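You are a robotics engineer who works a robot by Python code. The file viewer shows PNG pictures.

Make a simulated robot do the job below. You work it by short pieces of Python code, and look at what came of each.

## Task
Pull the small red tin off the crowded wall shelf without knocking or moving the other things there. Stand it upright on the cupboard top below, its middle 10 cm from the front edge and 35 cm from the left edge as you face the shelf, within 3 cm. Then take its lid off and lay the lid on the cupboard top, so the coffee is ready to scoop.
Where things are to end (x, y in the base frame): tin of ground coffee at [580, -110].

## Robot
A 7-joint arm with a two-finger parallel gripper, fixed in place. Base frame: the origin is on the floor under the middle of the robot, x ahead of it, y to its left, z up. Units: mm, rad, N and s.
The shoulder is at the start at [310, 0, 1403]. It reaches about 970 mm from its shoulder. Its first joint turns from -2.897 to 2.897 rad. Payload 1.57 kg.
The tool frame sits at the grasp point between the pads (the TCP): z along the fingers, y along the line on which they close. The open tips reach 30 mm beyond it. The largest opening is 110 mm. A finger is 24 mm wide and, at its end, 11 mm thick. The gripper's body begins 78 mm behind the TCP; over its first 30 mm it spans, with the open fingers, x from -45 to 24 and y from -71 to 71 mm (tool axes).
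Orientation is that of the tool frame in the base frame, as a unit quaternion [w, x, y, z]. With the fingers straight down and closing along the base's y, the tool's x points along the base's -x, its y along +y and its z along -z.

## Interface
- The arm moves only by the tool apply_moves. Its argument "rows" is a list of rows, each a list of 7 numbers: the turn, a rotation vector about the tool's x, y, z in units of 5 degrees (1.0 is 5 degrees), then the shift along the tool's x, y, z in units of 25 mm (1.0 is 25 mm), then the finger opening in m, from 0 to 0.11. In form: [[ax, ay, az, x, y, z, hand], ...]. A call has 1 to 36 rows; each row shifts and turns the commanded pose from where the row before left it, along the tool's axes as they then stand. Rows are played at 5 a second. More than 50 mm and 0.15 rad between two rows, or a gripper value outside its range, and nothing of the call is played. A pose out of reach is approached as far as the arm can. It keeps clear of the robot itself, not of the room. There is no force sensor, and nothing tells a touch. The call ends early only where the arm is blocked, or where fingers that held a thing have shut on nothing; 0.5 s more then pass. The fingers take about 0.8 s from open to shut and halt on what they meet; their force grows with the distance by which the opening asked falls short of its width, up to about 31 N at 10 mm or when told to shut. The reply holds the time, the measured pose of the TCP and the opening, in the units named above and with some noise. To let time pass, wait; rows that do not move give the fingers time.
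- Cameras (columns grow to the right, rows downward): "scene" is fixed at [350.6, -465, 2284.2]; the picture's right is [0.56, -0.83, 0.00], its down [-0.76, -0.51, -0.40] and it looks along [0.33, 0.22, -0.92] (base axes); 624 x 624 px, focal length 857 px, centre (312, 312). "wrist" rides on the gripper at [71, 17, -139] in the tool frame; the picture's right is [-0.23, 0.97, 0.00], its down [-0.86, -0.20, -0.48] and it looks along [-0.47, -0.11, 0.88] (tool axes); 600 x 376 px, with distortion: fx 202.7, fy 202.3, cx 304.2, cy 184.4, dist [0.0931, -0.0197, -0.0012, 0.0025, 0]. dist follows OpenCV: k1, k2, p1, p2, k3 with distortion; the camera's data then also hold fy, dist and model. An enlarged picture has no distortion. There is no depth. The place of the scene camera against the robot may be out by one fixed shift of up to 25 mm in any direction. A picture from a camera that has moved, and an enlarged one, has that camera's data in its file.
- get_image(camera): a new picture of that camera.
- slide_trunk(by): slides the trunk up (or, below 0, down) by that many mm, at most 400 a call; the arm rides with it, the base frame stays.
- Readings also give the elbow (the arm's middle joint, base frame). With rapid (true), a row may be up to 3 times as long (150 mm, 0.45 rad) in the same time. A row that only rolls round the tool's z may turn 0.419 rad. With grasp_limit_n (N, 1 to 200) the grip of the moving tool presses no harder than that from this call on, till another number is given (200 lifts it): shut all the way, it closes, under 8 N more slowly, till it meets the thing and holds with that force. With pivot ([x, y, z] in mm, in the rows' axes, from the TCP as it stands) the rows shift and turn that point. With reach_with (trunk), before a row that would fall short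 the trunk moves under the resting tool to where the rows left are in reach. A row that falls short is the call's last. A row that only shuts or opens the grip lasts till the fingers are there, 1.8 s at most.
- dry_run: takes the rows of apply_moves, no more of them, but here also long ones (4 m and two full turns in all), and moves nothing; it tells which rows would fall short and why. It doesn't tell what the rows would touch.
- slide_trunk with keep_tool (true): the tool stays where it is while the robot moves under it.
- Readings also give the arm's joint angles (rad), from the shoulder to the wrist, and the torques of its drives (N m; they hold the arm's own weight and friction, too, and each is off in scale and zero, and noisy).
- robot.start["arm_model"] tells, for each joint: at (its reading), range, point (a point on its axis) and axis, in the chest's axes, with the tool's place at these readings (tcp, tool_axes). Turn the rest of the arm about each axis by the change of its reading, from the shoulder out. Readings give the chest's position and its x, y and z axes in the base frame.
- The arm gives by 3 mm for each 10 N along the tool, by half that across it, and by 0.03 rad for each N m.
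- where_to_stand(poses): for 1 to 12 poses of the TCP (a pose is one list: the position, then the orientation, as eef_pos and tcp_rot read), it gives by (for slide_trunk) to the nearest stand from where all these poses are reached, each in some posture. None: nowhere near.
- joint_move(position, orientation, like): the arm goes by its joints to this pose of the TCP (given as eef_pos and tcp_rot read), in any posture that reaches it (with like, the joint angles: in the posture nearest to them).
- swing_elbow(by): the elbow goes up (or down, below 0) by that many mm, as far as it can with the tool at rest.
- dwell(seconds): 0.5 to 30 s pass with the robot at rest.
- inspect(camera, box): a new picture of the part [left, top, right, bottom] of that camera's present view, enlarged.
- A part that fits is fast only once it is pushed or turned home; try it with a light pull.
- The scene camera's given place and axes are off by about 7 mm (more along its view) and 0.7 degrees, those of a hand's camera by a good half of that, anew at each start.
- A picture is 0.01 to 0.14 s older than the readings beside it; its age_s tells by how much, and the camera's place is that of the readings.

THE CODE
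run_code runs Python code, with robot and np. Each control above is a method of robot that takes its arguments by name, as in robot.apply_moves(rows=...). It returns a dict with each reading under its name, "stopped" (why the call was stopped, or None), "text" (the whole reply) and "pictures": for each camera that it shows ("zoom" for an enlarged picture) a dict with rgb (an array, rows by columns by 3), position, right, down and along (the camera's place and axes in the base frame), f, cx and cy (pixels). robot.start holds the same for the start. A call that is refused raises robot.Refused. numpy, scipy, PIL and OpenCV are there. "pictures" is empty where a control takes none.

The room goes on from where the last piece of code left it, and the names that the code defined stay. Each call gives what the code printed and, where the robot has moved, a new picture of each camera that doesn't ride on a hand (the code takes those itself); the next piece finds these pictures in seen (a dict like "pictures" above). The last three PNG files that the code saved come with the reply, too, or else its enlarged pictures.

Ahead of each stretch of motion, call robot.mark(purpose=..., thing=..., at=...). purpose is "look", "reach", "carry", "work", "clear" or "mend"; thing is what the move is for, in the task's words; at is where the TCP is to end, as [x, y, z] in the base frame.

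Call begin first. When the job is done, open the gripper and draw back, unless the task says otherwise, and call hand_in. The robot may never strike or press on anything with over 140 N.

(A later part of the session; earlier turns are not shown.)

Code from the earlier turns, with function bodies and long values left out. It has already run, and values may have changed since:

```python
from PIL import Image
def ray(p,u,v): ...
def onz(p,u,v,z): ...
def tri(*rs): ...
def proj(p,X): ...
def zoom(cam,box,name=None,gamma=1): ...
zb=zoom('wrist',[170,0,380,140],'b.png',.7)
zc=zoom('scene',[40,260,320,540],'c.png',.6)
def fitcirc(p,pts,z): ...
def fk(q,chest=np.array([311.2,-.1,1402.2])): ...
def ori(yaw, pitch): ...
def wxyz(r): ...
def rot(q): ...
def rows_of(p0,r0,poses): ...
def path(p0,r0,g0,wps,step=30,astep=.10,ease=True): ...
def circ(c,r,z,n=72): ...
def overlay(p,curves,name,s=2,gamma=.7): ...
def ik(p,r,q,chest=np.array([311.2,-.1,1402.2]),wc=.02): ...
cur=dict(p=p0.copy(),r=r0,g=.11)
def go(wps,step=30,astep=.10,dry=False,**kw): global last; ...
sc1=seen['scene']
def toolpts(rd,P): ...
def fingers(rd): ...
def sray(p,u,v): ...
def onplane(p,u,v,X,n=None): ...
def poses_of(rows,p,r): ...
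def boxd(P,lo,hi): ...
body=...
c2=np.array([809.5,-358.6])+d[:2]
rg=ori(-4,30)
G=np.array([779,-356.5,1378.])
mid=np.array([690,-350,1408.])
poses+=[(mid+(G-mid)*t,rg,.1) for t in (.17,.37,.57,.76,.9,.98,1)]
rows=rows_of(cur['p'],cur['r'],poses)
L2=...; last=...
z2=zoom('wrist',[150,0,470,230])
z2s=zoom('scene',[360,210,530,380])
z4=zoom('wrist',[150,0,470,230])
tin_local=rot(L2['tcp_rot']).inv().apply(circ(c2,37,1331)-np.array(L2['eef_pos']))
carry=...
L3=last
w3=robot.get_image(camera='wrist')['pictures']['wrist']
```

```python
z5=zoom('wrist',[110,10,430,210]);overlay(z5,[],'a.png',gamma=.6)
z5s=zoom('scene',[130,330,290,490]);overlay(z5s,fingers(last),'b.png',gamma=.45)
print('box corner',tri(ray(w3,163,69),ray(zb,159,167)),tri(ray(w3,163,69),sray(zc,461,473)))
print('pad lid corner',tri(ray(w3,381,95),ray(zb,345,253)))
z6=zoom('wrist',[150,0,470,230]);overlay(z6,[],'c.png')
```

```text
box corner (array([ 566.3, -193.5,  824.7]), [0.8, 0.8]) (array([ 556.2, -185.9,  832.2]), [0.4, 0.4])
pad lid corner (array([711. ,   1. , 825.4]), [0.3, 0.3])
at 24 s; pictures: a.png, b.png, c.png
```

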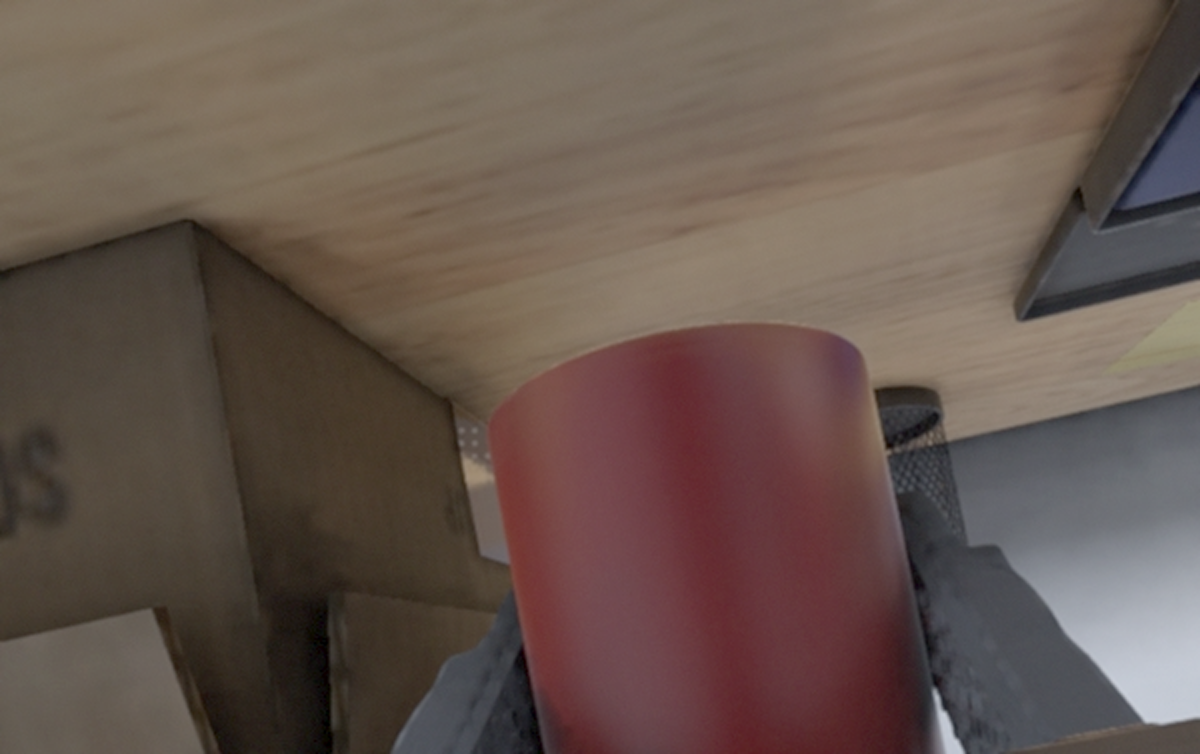

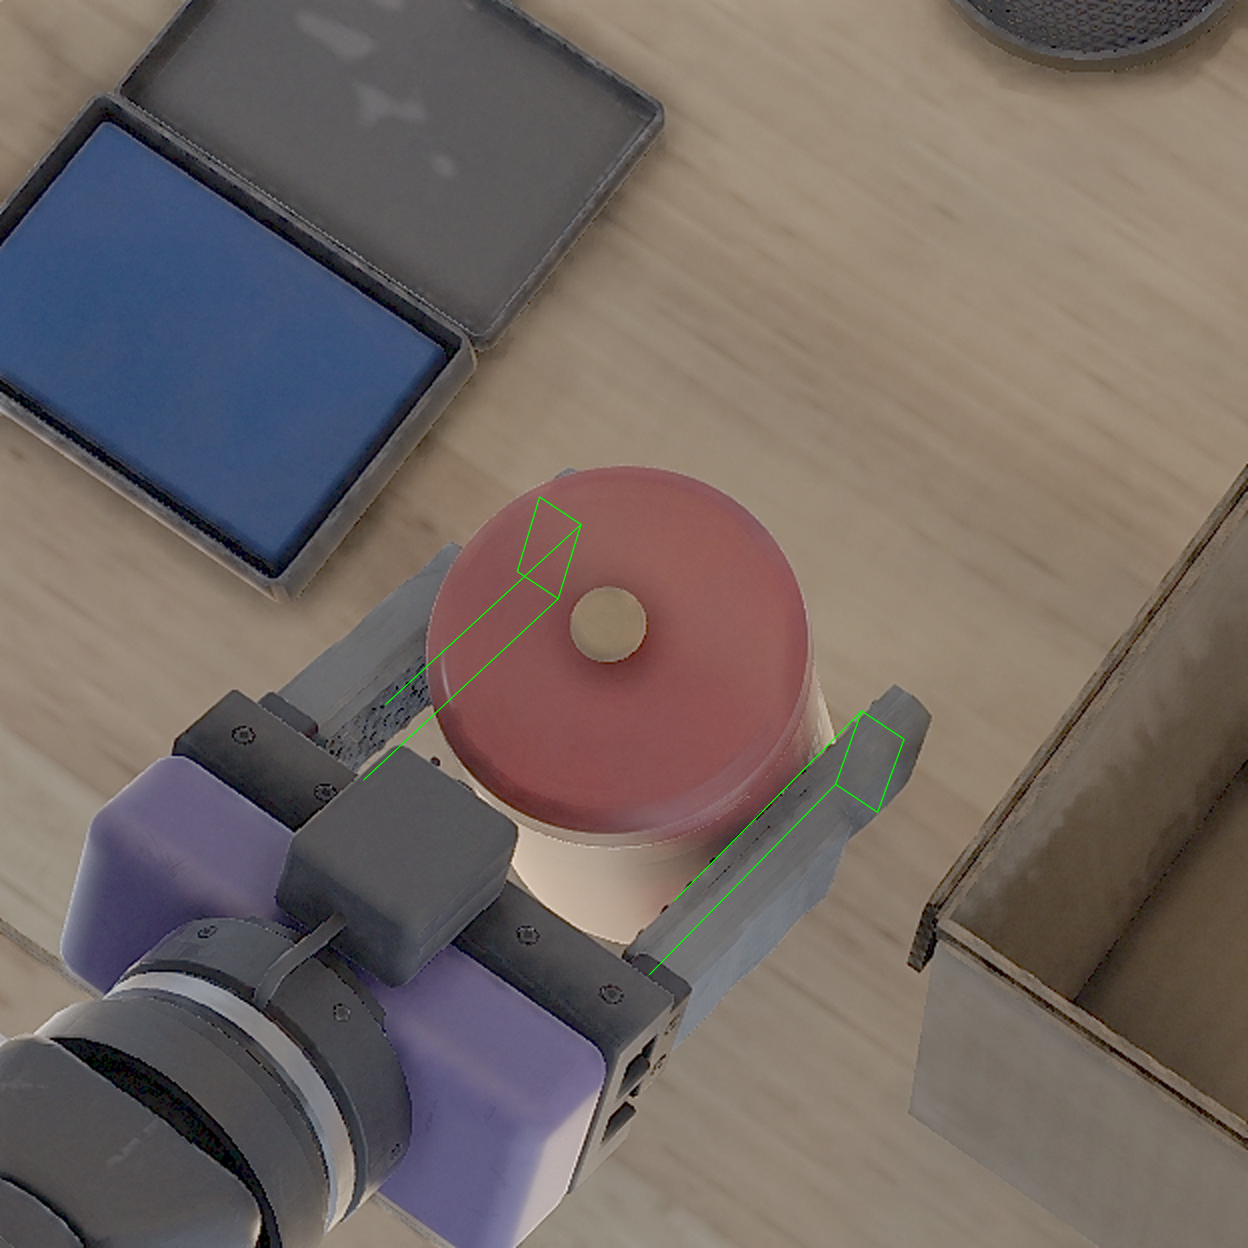

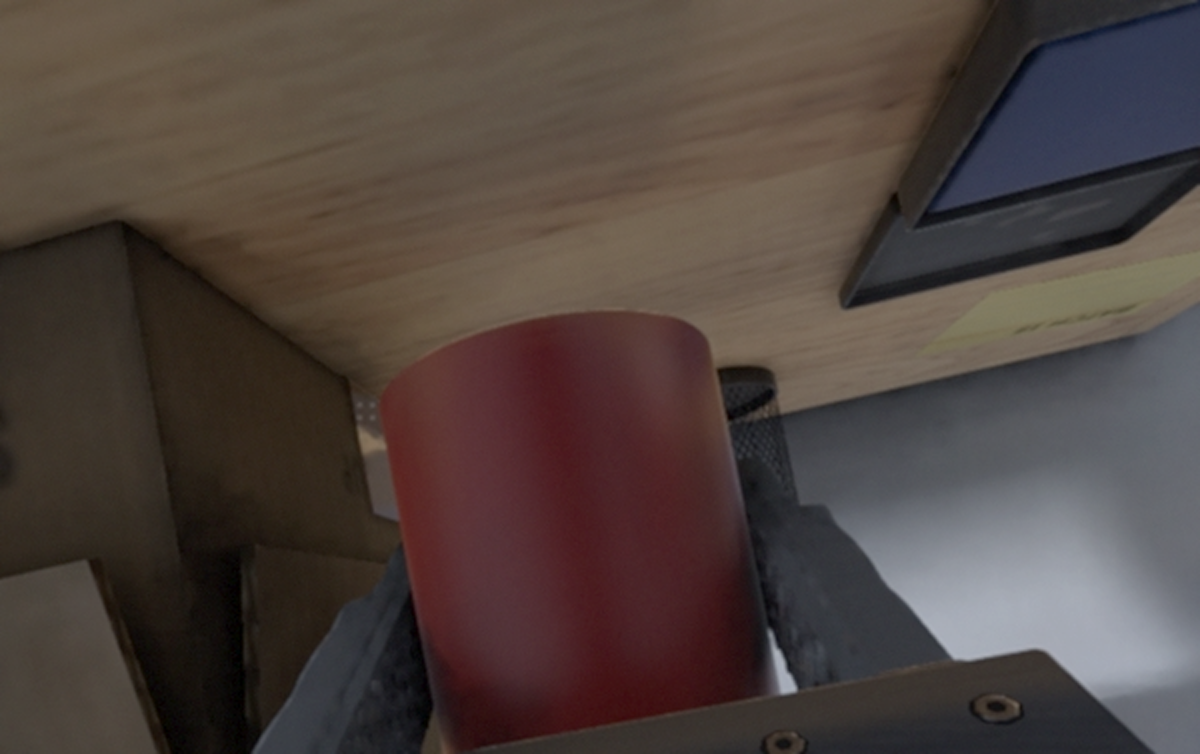

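```python
X=toolpts(L3,[-12,-36.85,30]);off=onz(z5s,892/2,684/2,X[2])-X;print(off)
print('pad lid far corner top',tri(sray(z5s,663/2,105/2),ray(z6,843/2,308/2)),tri(ray(zb,345,253),ray(z6,843/2,308/2)))
print('pad lid far corner bottom',tri(sray(z5s,664/2,126/2),ray(z6,839/2,292/2)))
print('pad hinge corner top',tri(sray(z5s,469/2,338/2),ray(z6,914/2,229/2)),tri(ray(zb,330,192),ray(z6,914/2,229/2)))
print('pad hinge corner bottom',tri(sray(z5s,477/2,366/2),ray(z6,897/2,196/2)))
print('pad front corner top',tri(sray(z5s,277/2,580/2),ray(z6,1030/2,32/2)),tri(ray(zb,316,127),ray(z6,1030/2,32/2)))
print('blue corner',tri(sray(z5s,275/2,560/2),ray(z6,1037/2,45/2)),tri(sray(z5s,447/2,352/2),ray(z6,928/2,213/2)))
print('flap corner',tri(sray(z5s,909/2,1112/2),ray(z6,90/2,560/2)))
```

```text
[ 8.3595758 -2.0349113  0.       ]
pad lid far corner top (array([715.1,   1.4, 827.6]), [1.0, 1.0]) (array([710.6,   1.3, 829.4]), [0.2, 0.2])
pad lid far corner bottom (array([7.125e+02, 2.000e-01, 8.218e+02]), [1.2, 1.2])
pad hinge corner top (array([641.9,   2. , 836.2]), [1.5, 1.5]) (array([639.1,   2.1, 837.7]), [0.2, 0.2])
pad hinge corner bottom (array([639.7,  -1. , 826.2]), [0.9, 0.9])
pad front corner top (array([572.3,   2.4, 834.4]), [0.3, 0.3]) (array([571.2,   3. , 834.8]), [0.8, 0.8])
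blue corner (array([575.6,   5.4, 835.2]), [0.2, 0.2]) (array([636.6,   4.5, 835. ]), [1.4, 1.4])
flap corner (array([ 544.8, -198.4,  902.5]), [1.8, 1.8])
at 24 s; pictures: none, as the robot has not moved
```

```python
robot.mark(purpose='carry',thing='small red tin',at=[582,-110,868])
rp=ori(0,29.6)
poses=[([582.5,-108,z],rp,0.0) for z in (918,905,892,882,875,871,869,867.5)]
rows=rows_of(cur['p'],cur['r'],poses);d=robot.dry_run(rows=rows)['text'];print(d)
if 'every' in d:
    last=robot.apply_moves(rows=rows);print(last['text']);cur.update(p=np.array(poses[-1][0]),r=rp)
    z7=zoom('wrist',[150,0,470,230]);overlay(z7,[],'a.png',gamma=.6)
```

```text
every row is in reach
time: 25.8
eef_pos: [582.0, -107.3, 867.9]
tcp_rot: [0.501, 0.0, 0.865, -0.001]
finger_gap: 73.7
joint angles: [1.754, -0.714, -0.229, 2.077, 0.911, -1.457, -1.73]
joint torques: [-2.29, -4.05, -3.82, 5.87, 0.18, 0.15, -0.03]
elbow: [357.8, 215.0, 1090.1]
joints allow a turn about the tool's z of: [5.411, -1.571]
trunk travel left (down, up): [-577.0, 33.0]
chest position: [309.9, 0.2, 1402.2]
chest axes: [[1.0, 0.0, -0.0003], [0.0, 1.0, -0.0004], [0.0003, 0.0004, 1.0]]
at 26 s; pictures: scene, a.png
```

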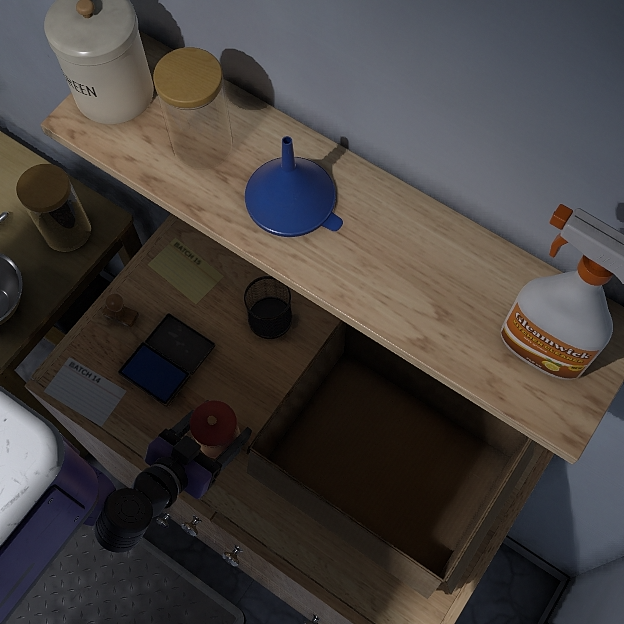

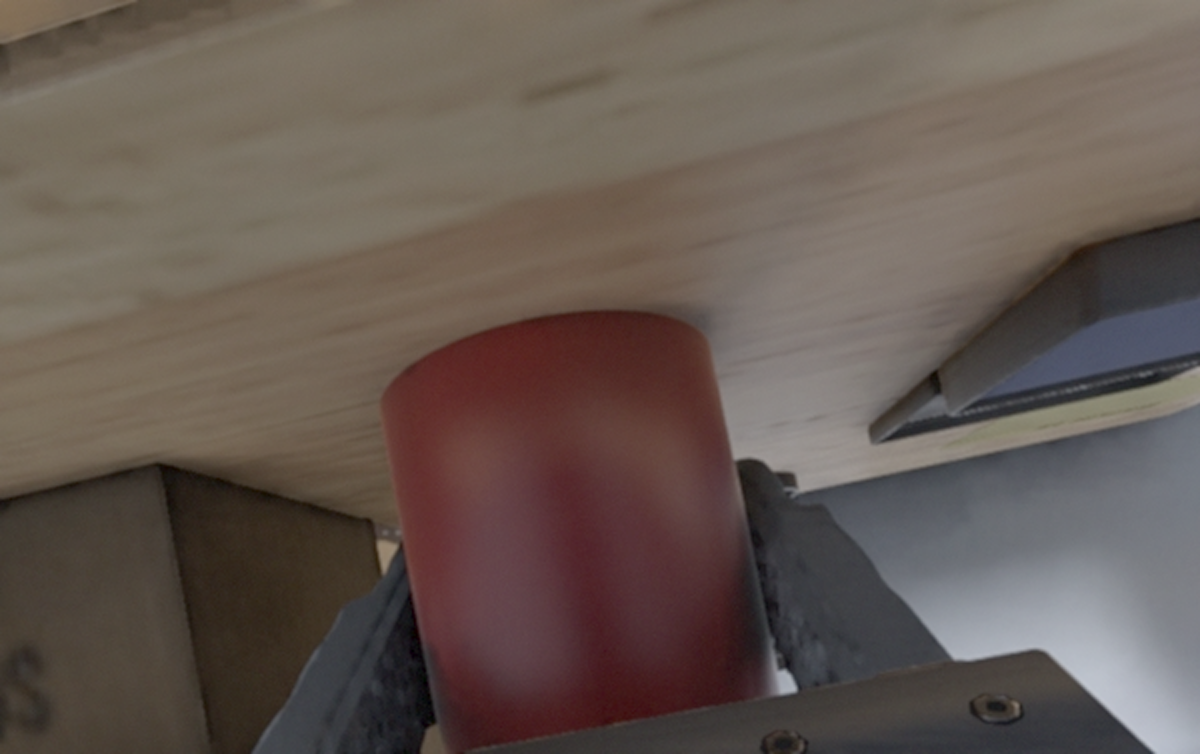

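```python
L4=last
print('box corner',tri(ray(z7,159/2,464/2),ray(z6,121/2,220/2)),tri(ray(z7,159/2,464/2),ray(zb,159,167)))
for z in (820,822,824): print(z,fitcirc(z7,np.array([(386,385),(410,363),(460,338),(530,317),(600,310),(660,314),(698,330)])/2,z))
for pit in (90,80):
  for yaw in (0,-20):
    rk=ori(yaw,pit)
    toknob=[([574,-107,925],ori(0,38),.096),([572,-108,968],ori(yaw/2,60),.08),([580,-108,978],rk,.04)]
    rows=path(cur['p'],cur['r'],.096,toknob,22,.11)
    more=rows_of(toknob[-1][0],rk,[([580,-108,957],rk,.04),([580,-108,1000],rk,0),([685,-90,990],rk,0),([685,-90,872],rk,0),([680,-90,1010],rk,0)])
    print(pit,yaw,len(rows),robot.dry_run(rows=rows+more)['text'])
for p,r in poses_of(rows,cur['p'],cur['r']):
    print(p.round(),boxd(p+r.apply(body),[550,-550,830],[860,-184,980]).round(),end='; ')
```

```text
box corner (array([ 569.8, -195.8,  821.4]), [0.2, 0.2]) (array([ 566.2, -194. ,  822.9]), [0.9, 0.9])
820 (array([ 583.7, -109. ,   36.8]), np.float64(0.35))
822 (array([ 577.9, -108.3,   35.4]), np.float64(0.34))
824 (array([ 572.1, -107.7,   34.1]), np.float64(0.32))
90 0 13 every row is in reach
90 -20 14 would fall short: row 8 (row 8: joint 4 at its end (1 is at the shoulder); short by 4.0 mm and 0.052 rad; another posture of the arm reaches the last pose; with reach_with the robot looks for a place from which the rows are in reach)
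80 0 12 every row is in reach
80 -20 13 would fall short: row 8, 9 (row 8: joint 4 at its end (1 is at the shoulder); short by 3.0 mm and 0.035 rad; another posture of the arm reaches the last pose; with reach_with the robot looks for a place from which the rows are in reach)
[ 581. -108.  875.] 14.0; [ 579. -107.  890.] 14.0; [ 576. -107.  910.] 17.0; [ 574. -107.  926.] 17.0; [ 573. -107.  940.] 16.0; [ 573. -107.  952.] 14.0; [ 572. -108.  961.] 13.0; [ 572. -108.  968.] 13.0; [ 573. -108.  971.] 12.0; [ 574. -108.  975.] 13.0; [ 577. -108.  977.] 13.0; [ 579. -108.  978.] 14.0; [ 580. -108.  978.] 14.0;
at 26 s; pictures: scene
```

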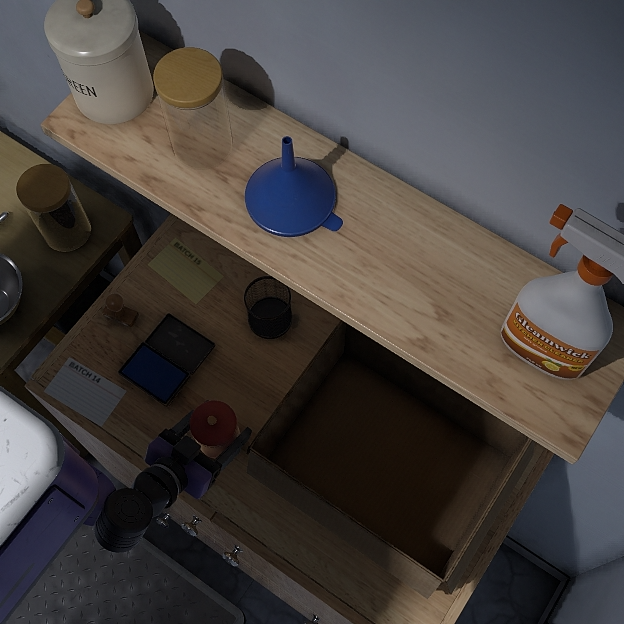

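```python
robot.mark(purpose='clear',thing='small red tin',at=[582,-108,868])
last=robot.apply_moves(rows=[[0,0,0,0,0,0,.096]]);cur['g']=.096;print(last['finger_gap'],last['eef_pos'],last['stopped'])
if last['finger_gap']>88:
    rk=ori(0,90)
    robot.mark(purpose='reach',thing='lid of the tin',at=[580,-108,957])
    o=go([([574,-107,925],ori(0,38),.096),([573,-108,968],ori(0,60),.084),([580,-108,978],rk,.04)],22,.11)
    L5=last
    z8=zoom('wrist',[220,60,400,230]);overlay(z8,fingers(last),'a.png',gamma=.6)
```

```text
95.7 [581.0, -108.4, 866.2] None
13 rows: every row is in reach
time: 29.7
eef_pos: [579.5, -106.8, 977.4]
tcp_rot: [-0.001, 0.001, 1.0, -0.001]
finger_gap: 39.9
joint angles: [2.082, -0.682, -1.283, 2.374, -0.737, -2.019, -1.25]
joint torques: [-2.4, -6.99, -7.93, 5.24, 0.0, -0.01, -0.01]
elbow: [457.4, 183.9, 1099.6]
joints allow a turn about the tool's z of: [4.712, -1.745]
trunk travel left (down, up): [-577.0, 33.0]
chest position: [310.2, -0.0, 1401.6]
chest axes: [[1.0, -0.0001, -0.0005], [0.0001, 1.0, -0.0003], [0.0005, 0.0003, 1.0]]
stopped None err [-0.5  1.2 -0.6] [-0.002  0.002 -0.002]
at 30 s; pictures: scene, a.png
```

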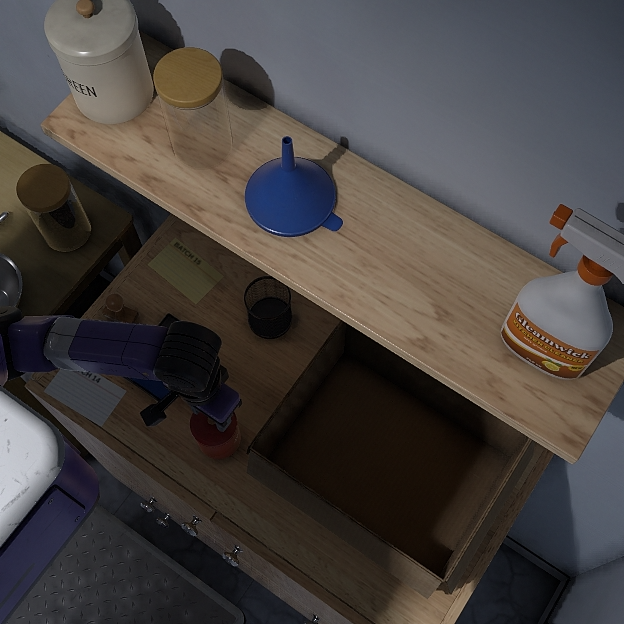

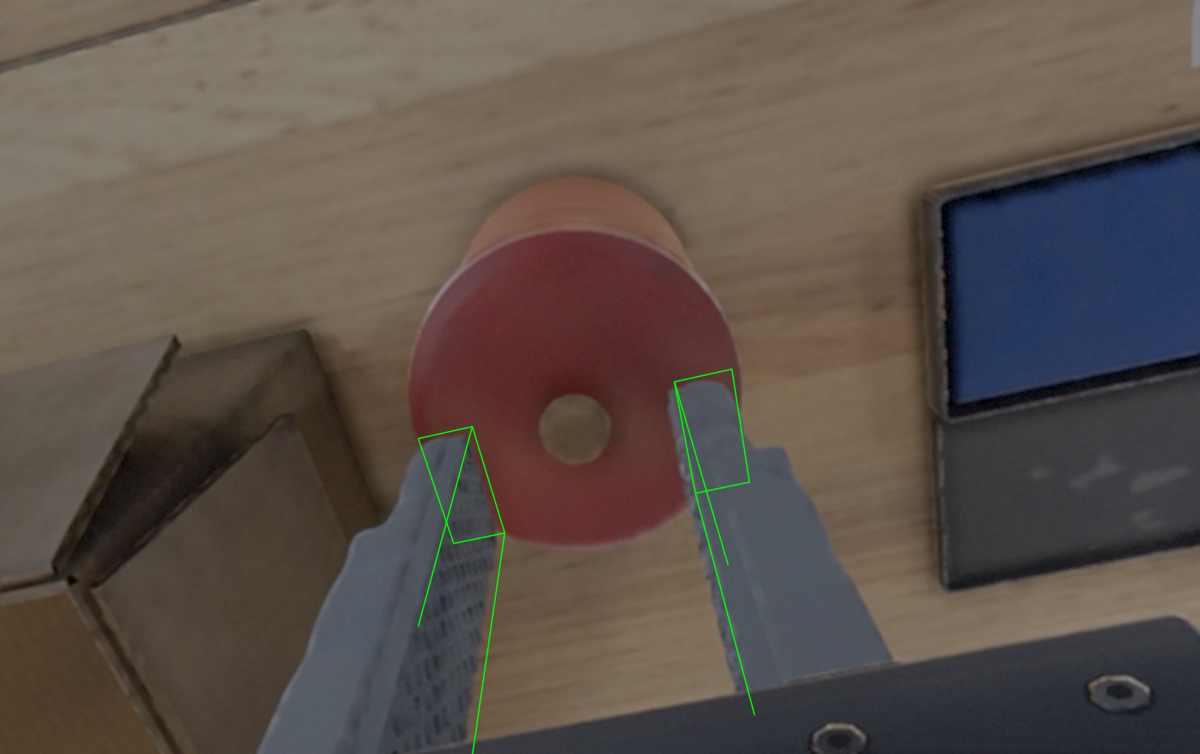

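```python
for z in (930,932.5,935): print('knob',onz(z8,575/2,429/2,z).round(1),'corrected',onz(z8,579/2,421/2,z).round(1))
print('base',fitcirc(z8,np.array([(472,243),(495,210),(530,186),(577,177),(620,186),(660,212),(682,245)])/2,821.5))
for z in (914,917,920): print('lid',z,fitcirc(z8,np.array([(409,385),(425,315),(735,340),(742,395),(520,541),(580,549),(640,538),(683,512)])/2,z))
print('front edge',onz(z8,0,70/2,821.5),onz(z8,125,0,821.5))
```

```text
knob [ 579.2 -109.   930. ] corrected [ 577.6 -107.7  930. ]
knob [ 578.2 -108.7  932.5] corrected [ 576.7 -107.5  932.5]
knob [ 577.3 -108.5  935. ] corrected [ 575.7 -107.3  935. ]
base (array([ 578.1, -108.6,   36.9]), np.float64(0.17))
lid 914 (array([ 579.1, -109. ,   38.5]), np.float64(0.32))
lid 917 (array([ 578. , -108.7,   37.9]), np.float64(0.32))
lid 920 (array([ 577. , -108.4,   37.3]), np.float64(0.31))
front edge [ 477.16152486 -253.36998519  821.5       ] [ 477.37789928 -177.33141347  821.5       ]
at 30 s; pictures: none, as the robot has not moved
```

```python
K=np.array([578,-108.7,956.])
robot.mark(purpose='reach',thing='lid of the tin',at=K.tolist())
o=go([(K,rk,.036)],step=12)
last=robot.apply_moves(rows=[[0,0,0,0,0,0,0.0]]*2);cur['g']=0.0;print(last['text']);L6=last
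z9=zoom('wrist',[220,60,400,230]);overlay(z9,[],'a.png',gamma=.6)
if 10<last['finger_gap']<18:
    robot.mark(purpose='work',thing='lid of the tin',at=(K+[0,0,20]).tolist())
    o=go([(K+[0,0,20],rk,0.0)],step=6)
    z10=zoom('wrist',[220,60,400,230]);overlay(z10,[circ((578.1,-108.6),36.9,821.5)],'b.png',gamma=.6)
    z10s=zoom('scene',[160,370,270,480]);overlay(z10s,[],'c.png',s=1,gamma=.45)
```

```text
4 rows: every row is in reach
time: 31.0
eef_pos: [577.2, -108.5, 954.5]
tcp_rot: [0.0, 0.001, 1.0, 0.0]
finger_gap: 36.7
joint angles: [2.114, -0.803, -1.185, 2.339, -0.77, -1.862, -1.342]
joint torques: [-2.24, -8.04, -8.08, 5.25, -0.11, 0.03, 0.0]
elbow: [475.6, 209.6, 1130.5]
joints allow a turn about the tool's z of: [4.712, -1.745]
trunk travel left (down, up): [-577.0, 33.0]
chest position: [310.2, 0.1, 1402.2]
chest axes: [[1.0, 0.0, -0.0005], [0.0, 1.0, -0.0004], [0.0005, 0.0004, 1.0]]
stopped None err [-0.8  0.2 -1.5] [ 0.     0.    -0.002]
time: 32.0
eef_pos: [577.6, -108.1, 954.7]
tcp_rot: [-0.001, 0.001, 1.0, 0.0]
finger_gap: 12.9
joint angles: [2.112, -0.803, -1.187, 2.337, -0.77, -1.862, -1.34]
joint torques: [-2.09, -8.51, -8.45, 5.34, 0.06, 0.05, -0.03]
elbow: [476.1, 207.2, 1130.3]
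joints allow a turn about the tool's z of: [4.712, -1.745]
trunk travel left (down, up): [-577.0, 33.0]
chest position: [310.2, 0.1, 1402.2]
chest axes: [[1.0, 0.0, -0.0005], [0.0, 1.0, -0.0004], [0.0005, 0.0004, 1.0]]
6 rows: every row is in reach
time: 33.7
eef_pos: [578.3, -109.3, 975.2]
tcp_rot: [-0.001, 0.001, 1.0, -0.001]
finger_gap: 12.9
joint angles: [2.22, -0.974, -1.192, 2.374, -0.901, -1.763, -1.501]
joint torques: [-2.28, -10.92, -9.53, 5.01, -0.03, -0.04, -0.02]
elbow: [521.6, 223.3, 1177.0]
joints allow a turn about the tool's z of: [4.712, -1.745]
trunk travel left (down, up): [-577.0, 33.0]
chest position: [310.2, 0.1, 1402.5]
chest axes: [[1.0, 0.0, -0.0005], [0.0, 1.0, -0.0004], [0.0005, 0.0004, 1.0]]
stopped None err [ 0.3 -0.6 -0.8] [-0.002  0.002 -0.002]
at 34 s; pictures: scene, a.png, b.png, c.png
```

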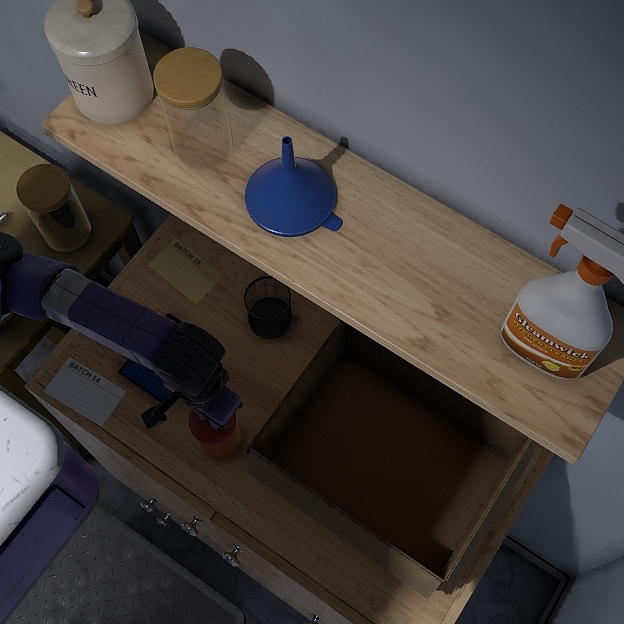

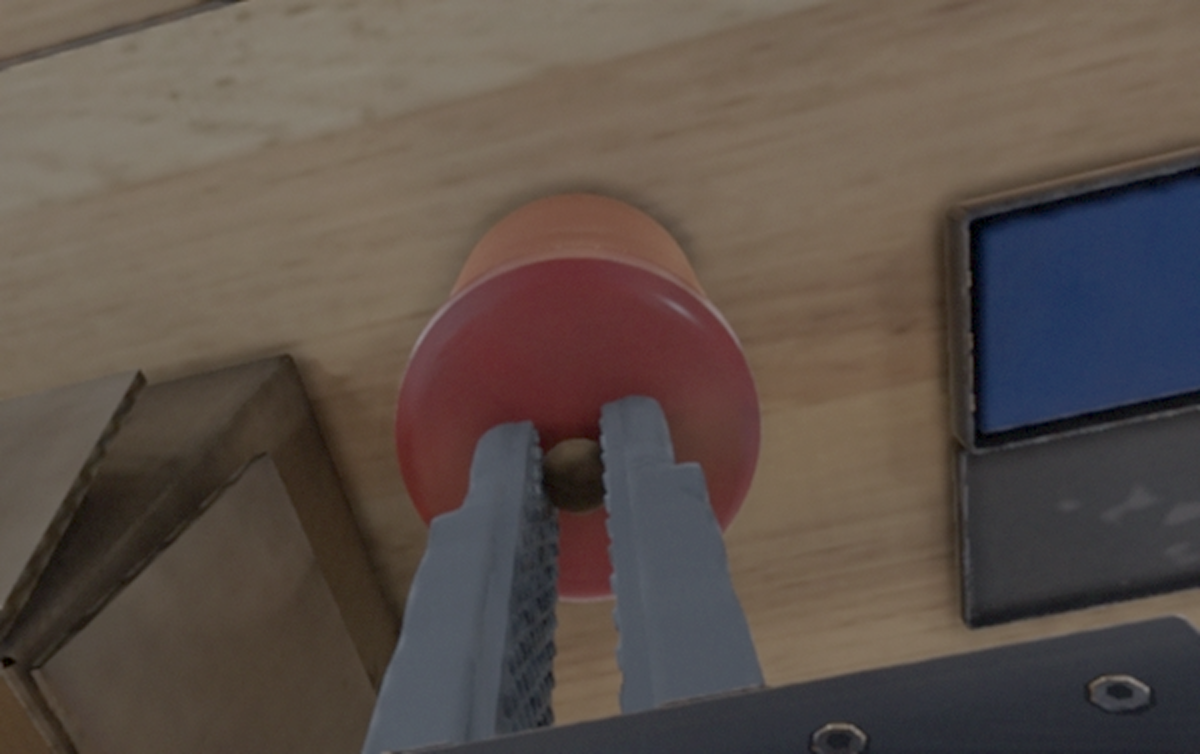

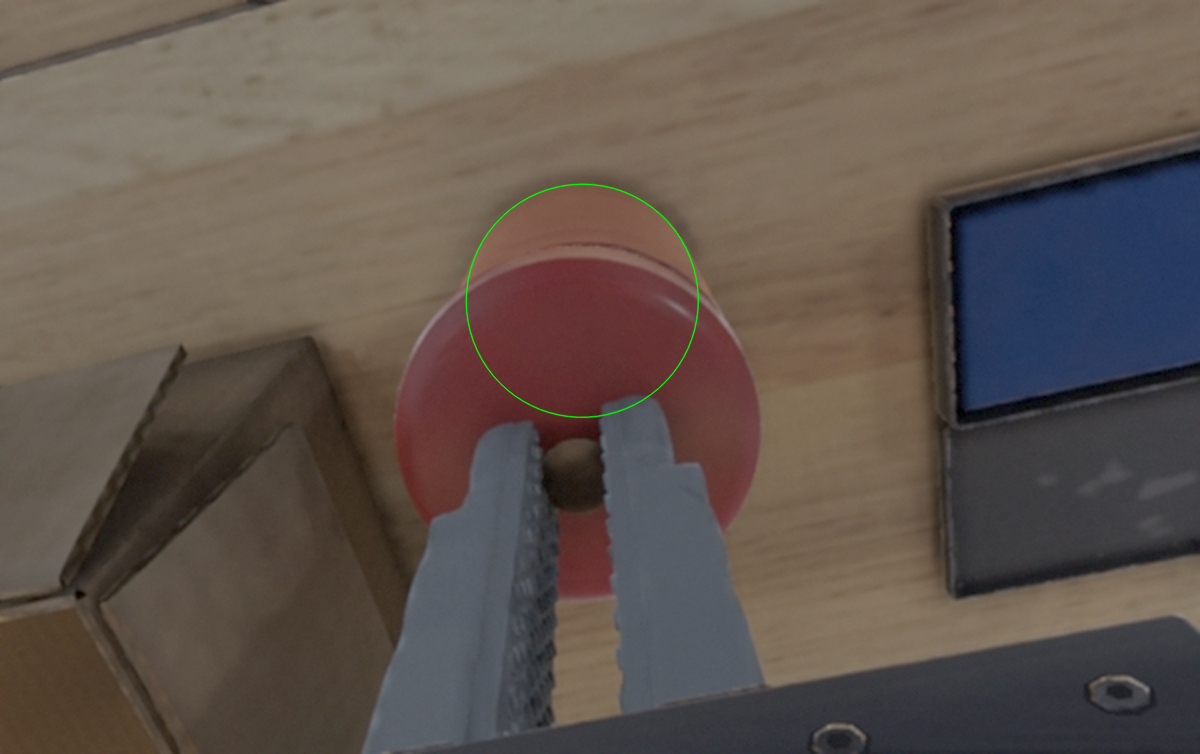

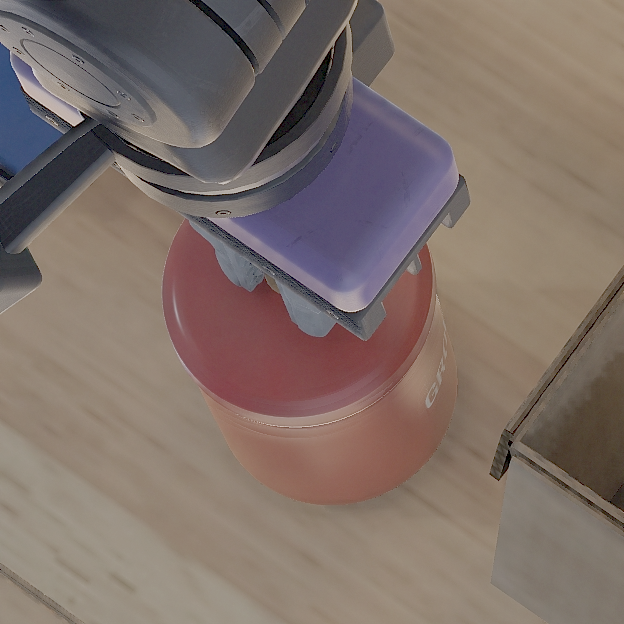

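```python
D=np.array([688,-92,871.])
robot.mark(purpose='carry',thing='lid of the tin',at=D.tolist())
wps=[([590,-107,990],rk,0.0),([660,-96,990],rk,0.0),([688,-92,955],rk,0.0),([688,-92,880],rk,0.0)]
rows=path(cur['p'],cur['r'],0.0,wps,20)+rows_of(wps[-1][0],rk,[(D+[0,0,h],rk,0.0) for h in (5,2,0)])
d=robot.dry_run(rows=rows)['text'];print(len(rows),d)
if 'every' in d:
    last=robot.apply_moves(rows=rows);print(last['text'],last['stopped']);cur.update(p=D.copy())
    z11=zoom('wrist',[190,0,430,230]);overlay(z11,[],'a.png',gamma=.6)
    z11s=zoom('scene',[160,320,320,480]);overlay(z11s,[],'c.png',s=1,gamma=.45)
```

```text
16 every row is in reach
time: 37.1
eef_pos: [688.4, -92.2, 869.4]
tcp_rot: [-0.001, 0.001, 1.0, 0.0]
finger_gap: 12.9
joint angles: [2.283, -0.956, -1.201, 1.89, -0.871, -1.471, -1.185]
joint torques: [-2.13, -12.51, -10.5, 5.01, -0.01, 0.12, -0.04]
elbow: [538.7, 205.5, 1175.2]
joints allow a turn about the tool's z of: [4.538, -2.618]
trunk travel left (down, up): [-577.0, 33.0]
chest position: [310.4, 0.2, 1402.1]
chest axes: [[1.0, 0.0, -0.0006], [0.0, 1.0, -0.0004], [0.0006, 0.0004, 1.0]] None
at 37 s; pictures: scene, a.png, c.png
```

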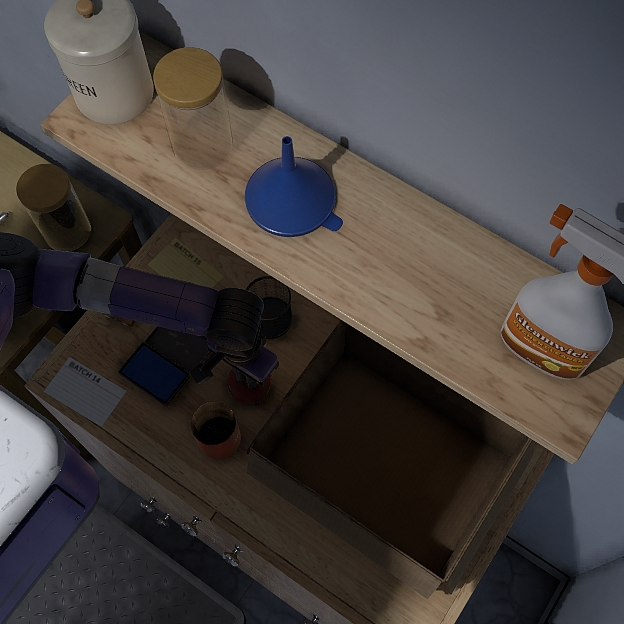

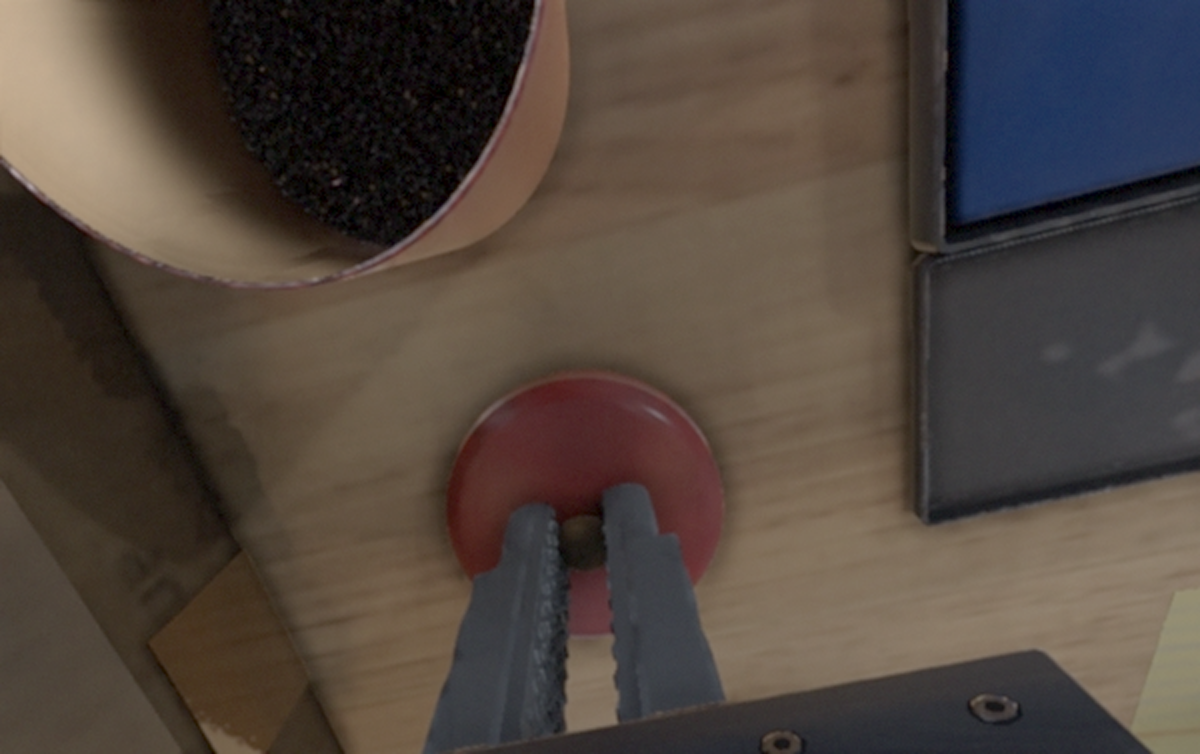

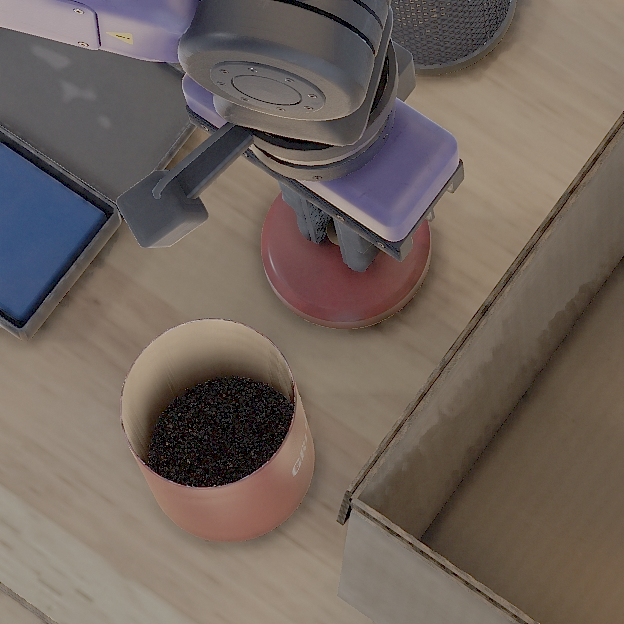

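```python
E=[655,-45,1000]
robot.mark(purpose='clear',thing='lid of the tin',at=E)
last=robot.apply_moves(rows=[[0,0,0,0,0,0,.04]]);cur['g']=.04;print(last['finger_gap'])
o=go([([686,-89,925],rk,.055),(E,ori(0,82),.07)],step=28)
z12=zoom('wrist',[150,20,400,220]);overlay(z12,[circ((580,-110),37,821.5),circ((688,-92),38.5,821.5)],'a.png',gamma=.6)
z12s=zoom('scene',[160,320,320,480]);overlay(z12s,[],'b.png',s=1,gamma=.45)
sc=robot.get_image(camera='scene')['pictures']['scene']
Image.fromarray((255*(np.hstack([sc1['rgb'],sc['rgb']])/255.)**.65).astype('uint8')).save('c.png')
```

```text
39.6
8 rows: every row is in reach
time: 39.7
eef_pos: [653.5, -45.9, 998.0]
tcp_rot: [0.069, 0.001, 0.998, -0.005]
finger_gap: 70.6
joint angles: [2.082, -1.114, -1.253, 2.34, -0.897, -1.634, -1.312]
joint torques: [-1.5, -12.45, -10.71, 3.48, 0.13, 0.0, -0.07]
elbow: [505.7, 277.5, 1222.7]
joints allow a turn about the tool's z of: [4.538, -2.094]
trunk travel left (down, up): [-577.0, 33.0]
chest position: [310.5, 1.6, 1401.0]
chest axes: [[1.0, -0.0001, -0.0005], [0.0001, 1.0, -0.0006], [0.0005, 0.0006, 1.0]]
stopped None err [-1.5 -0.9 -2. ] [-0.01   0.002 -0.003]
at 40 s; pictures: scene, a.png, b.png, c.png
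```

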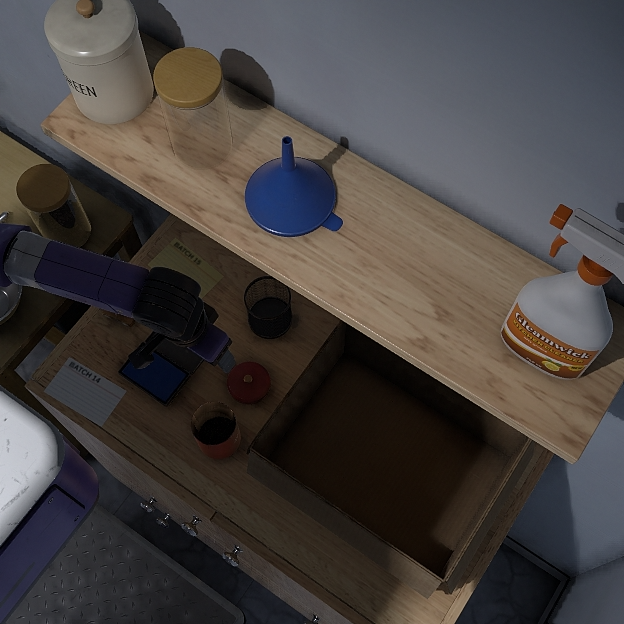

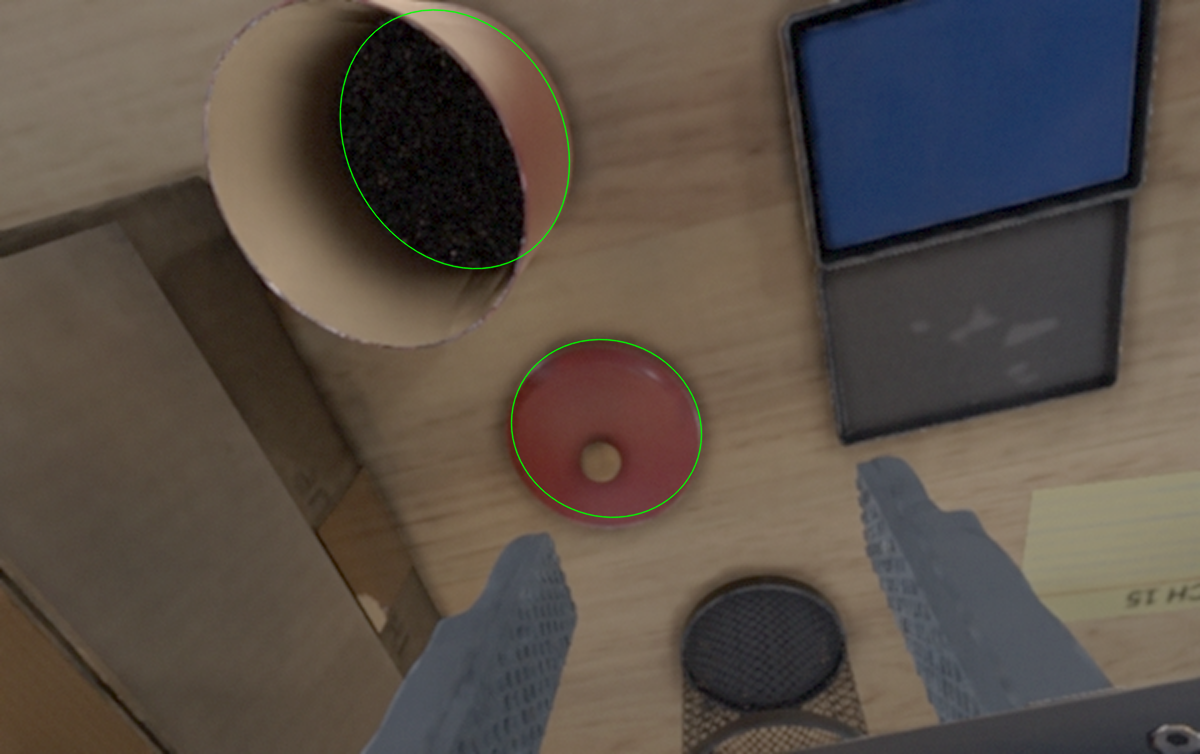

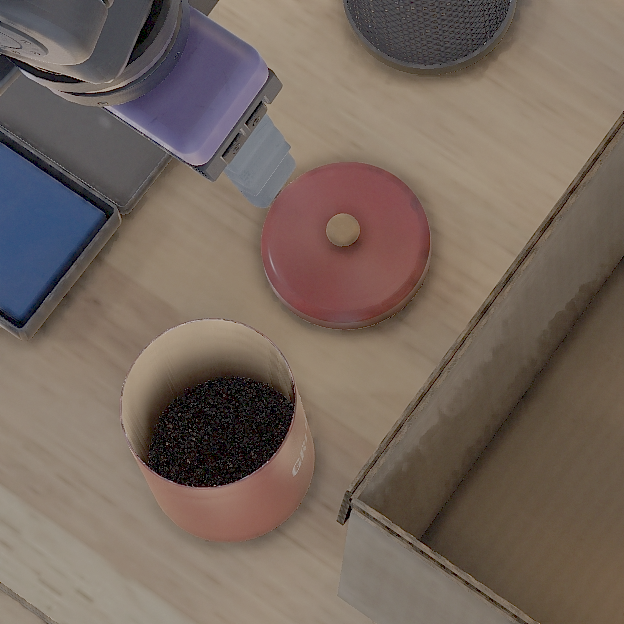

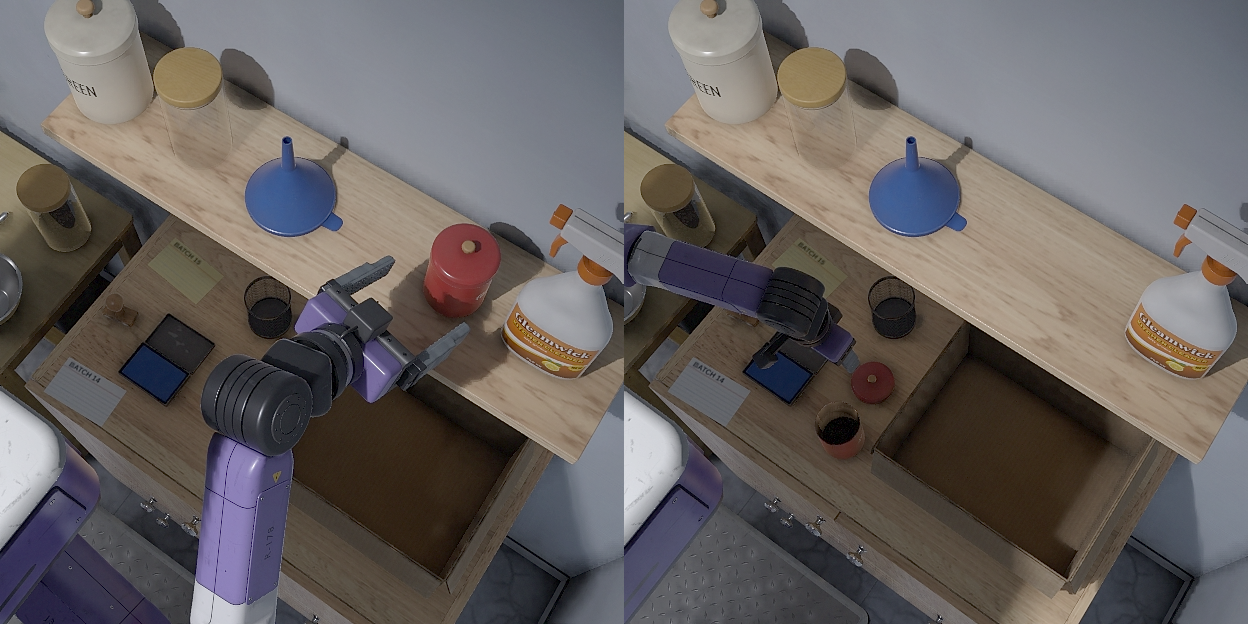

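Request:
hand_in()

```text
Handed in.
```

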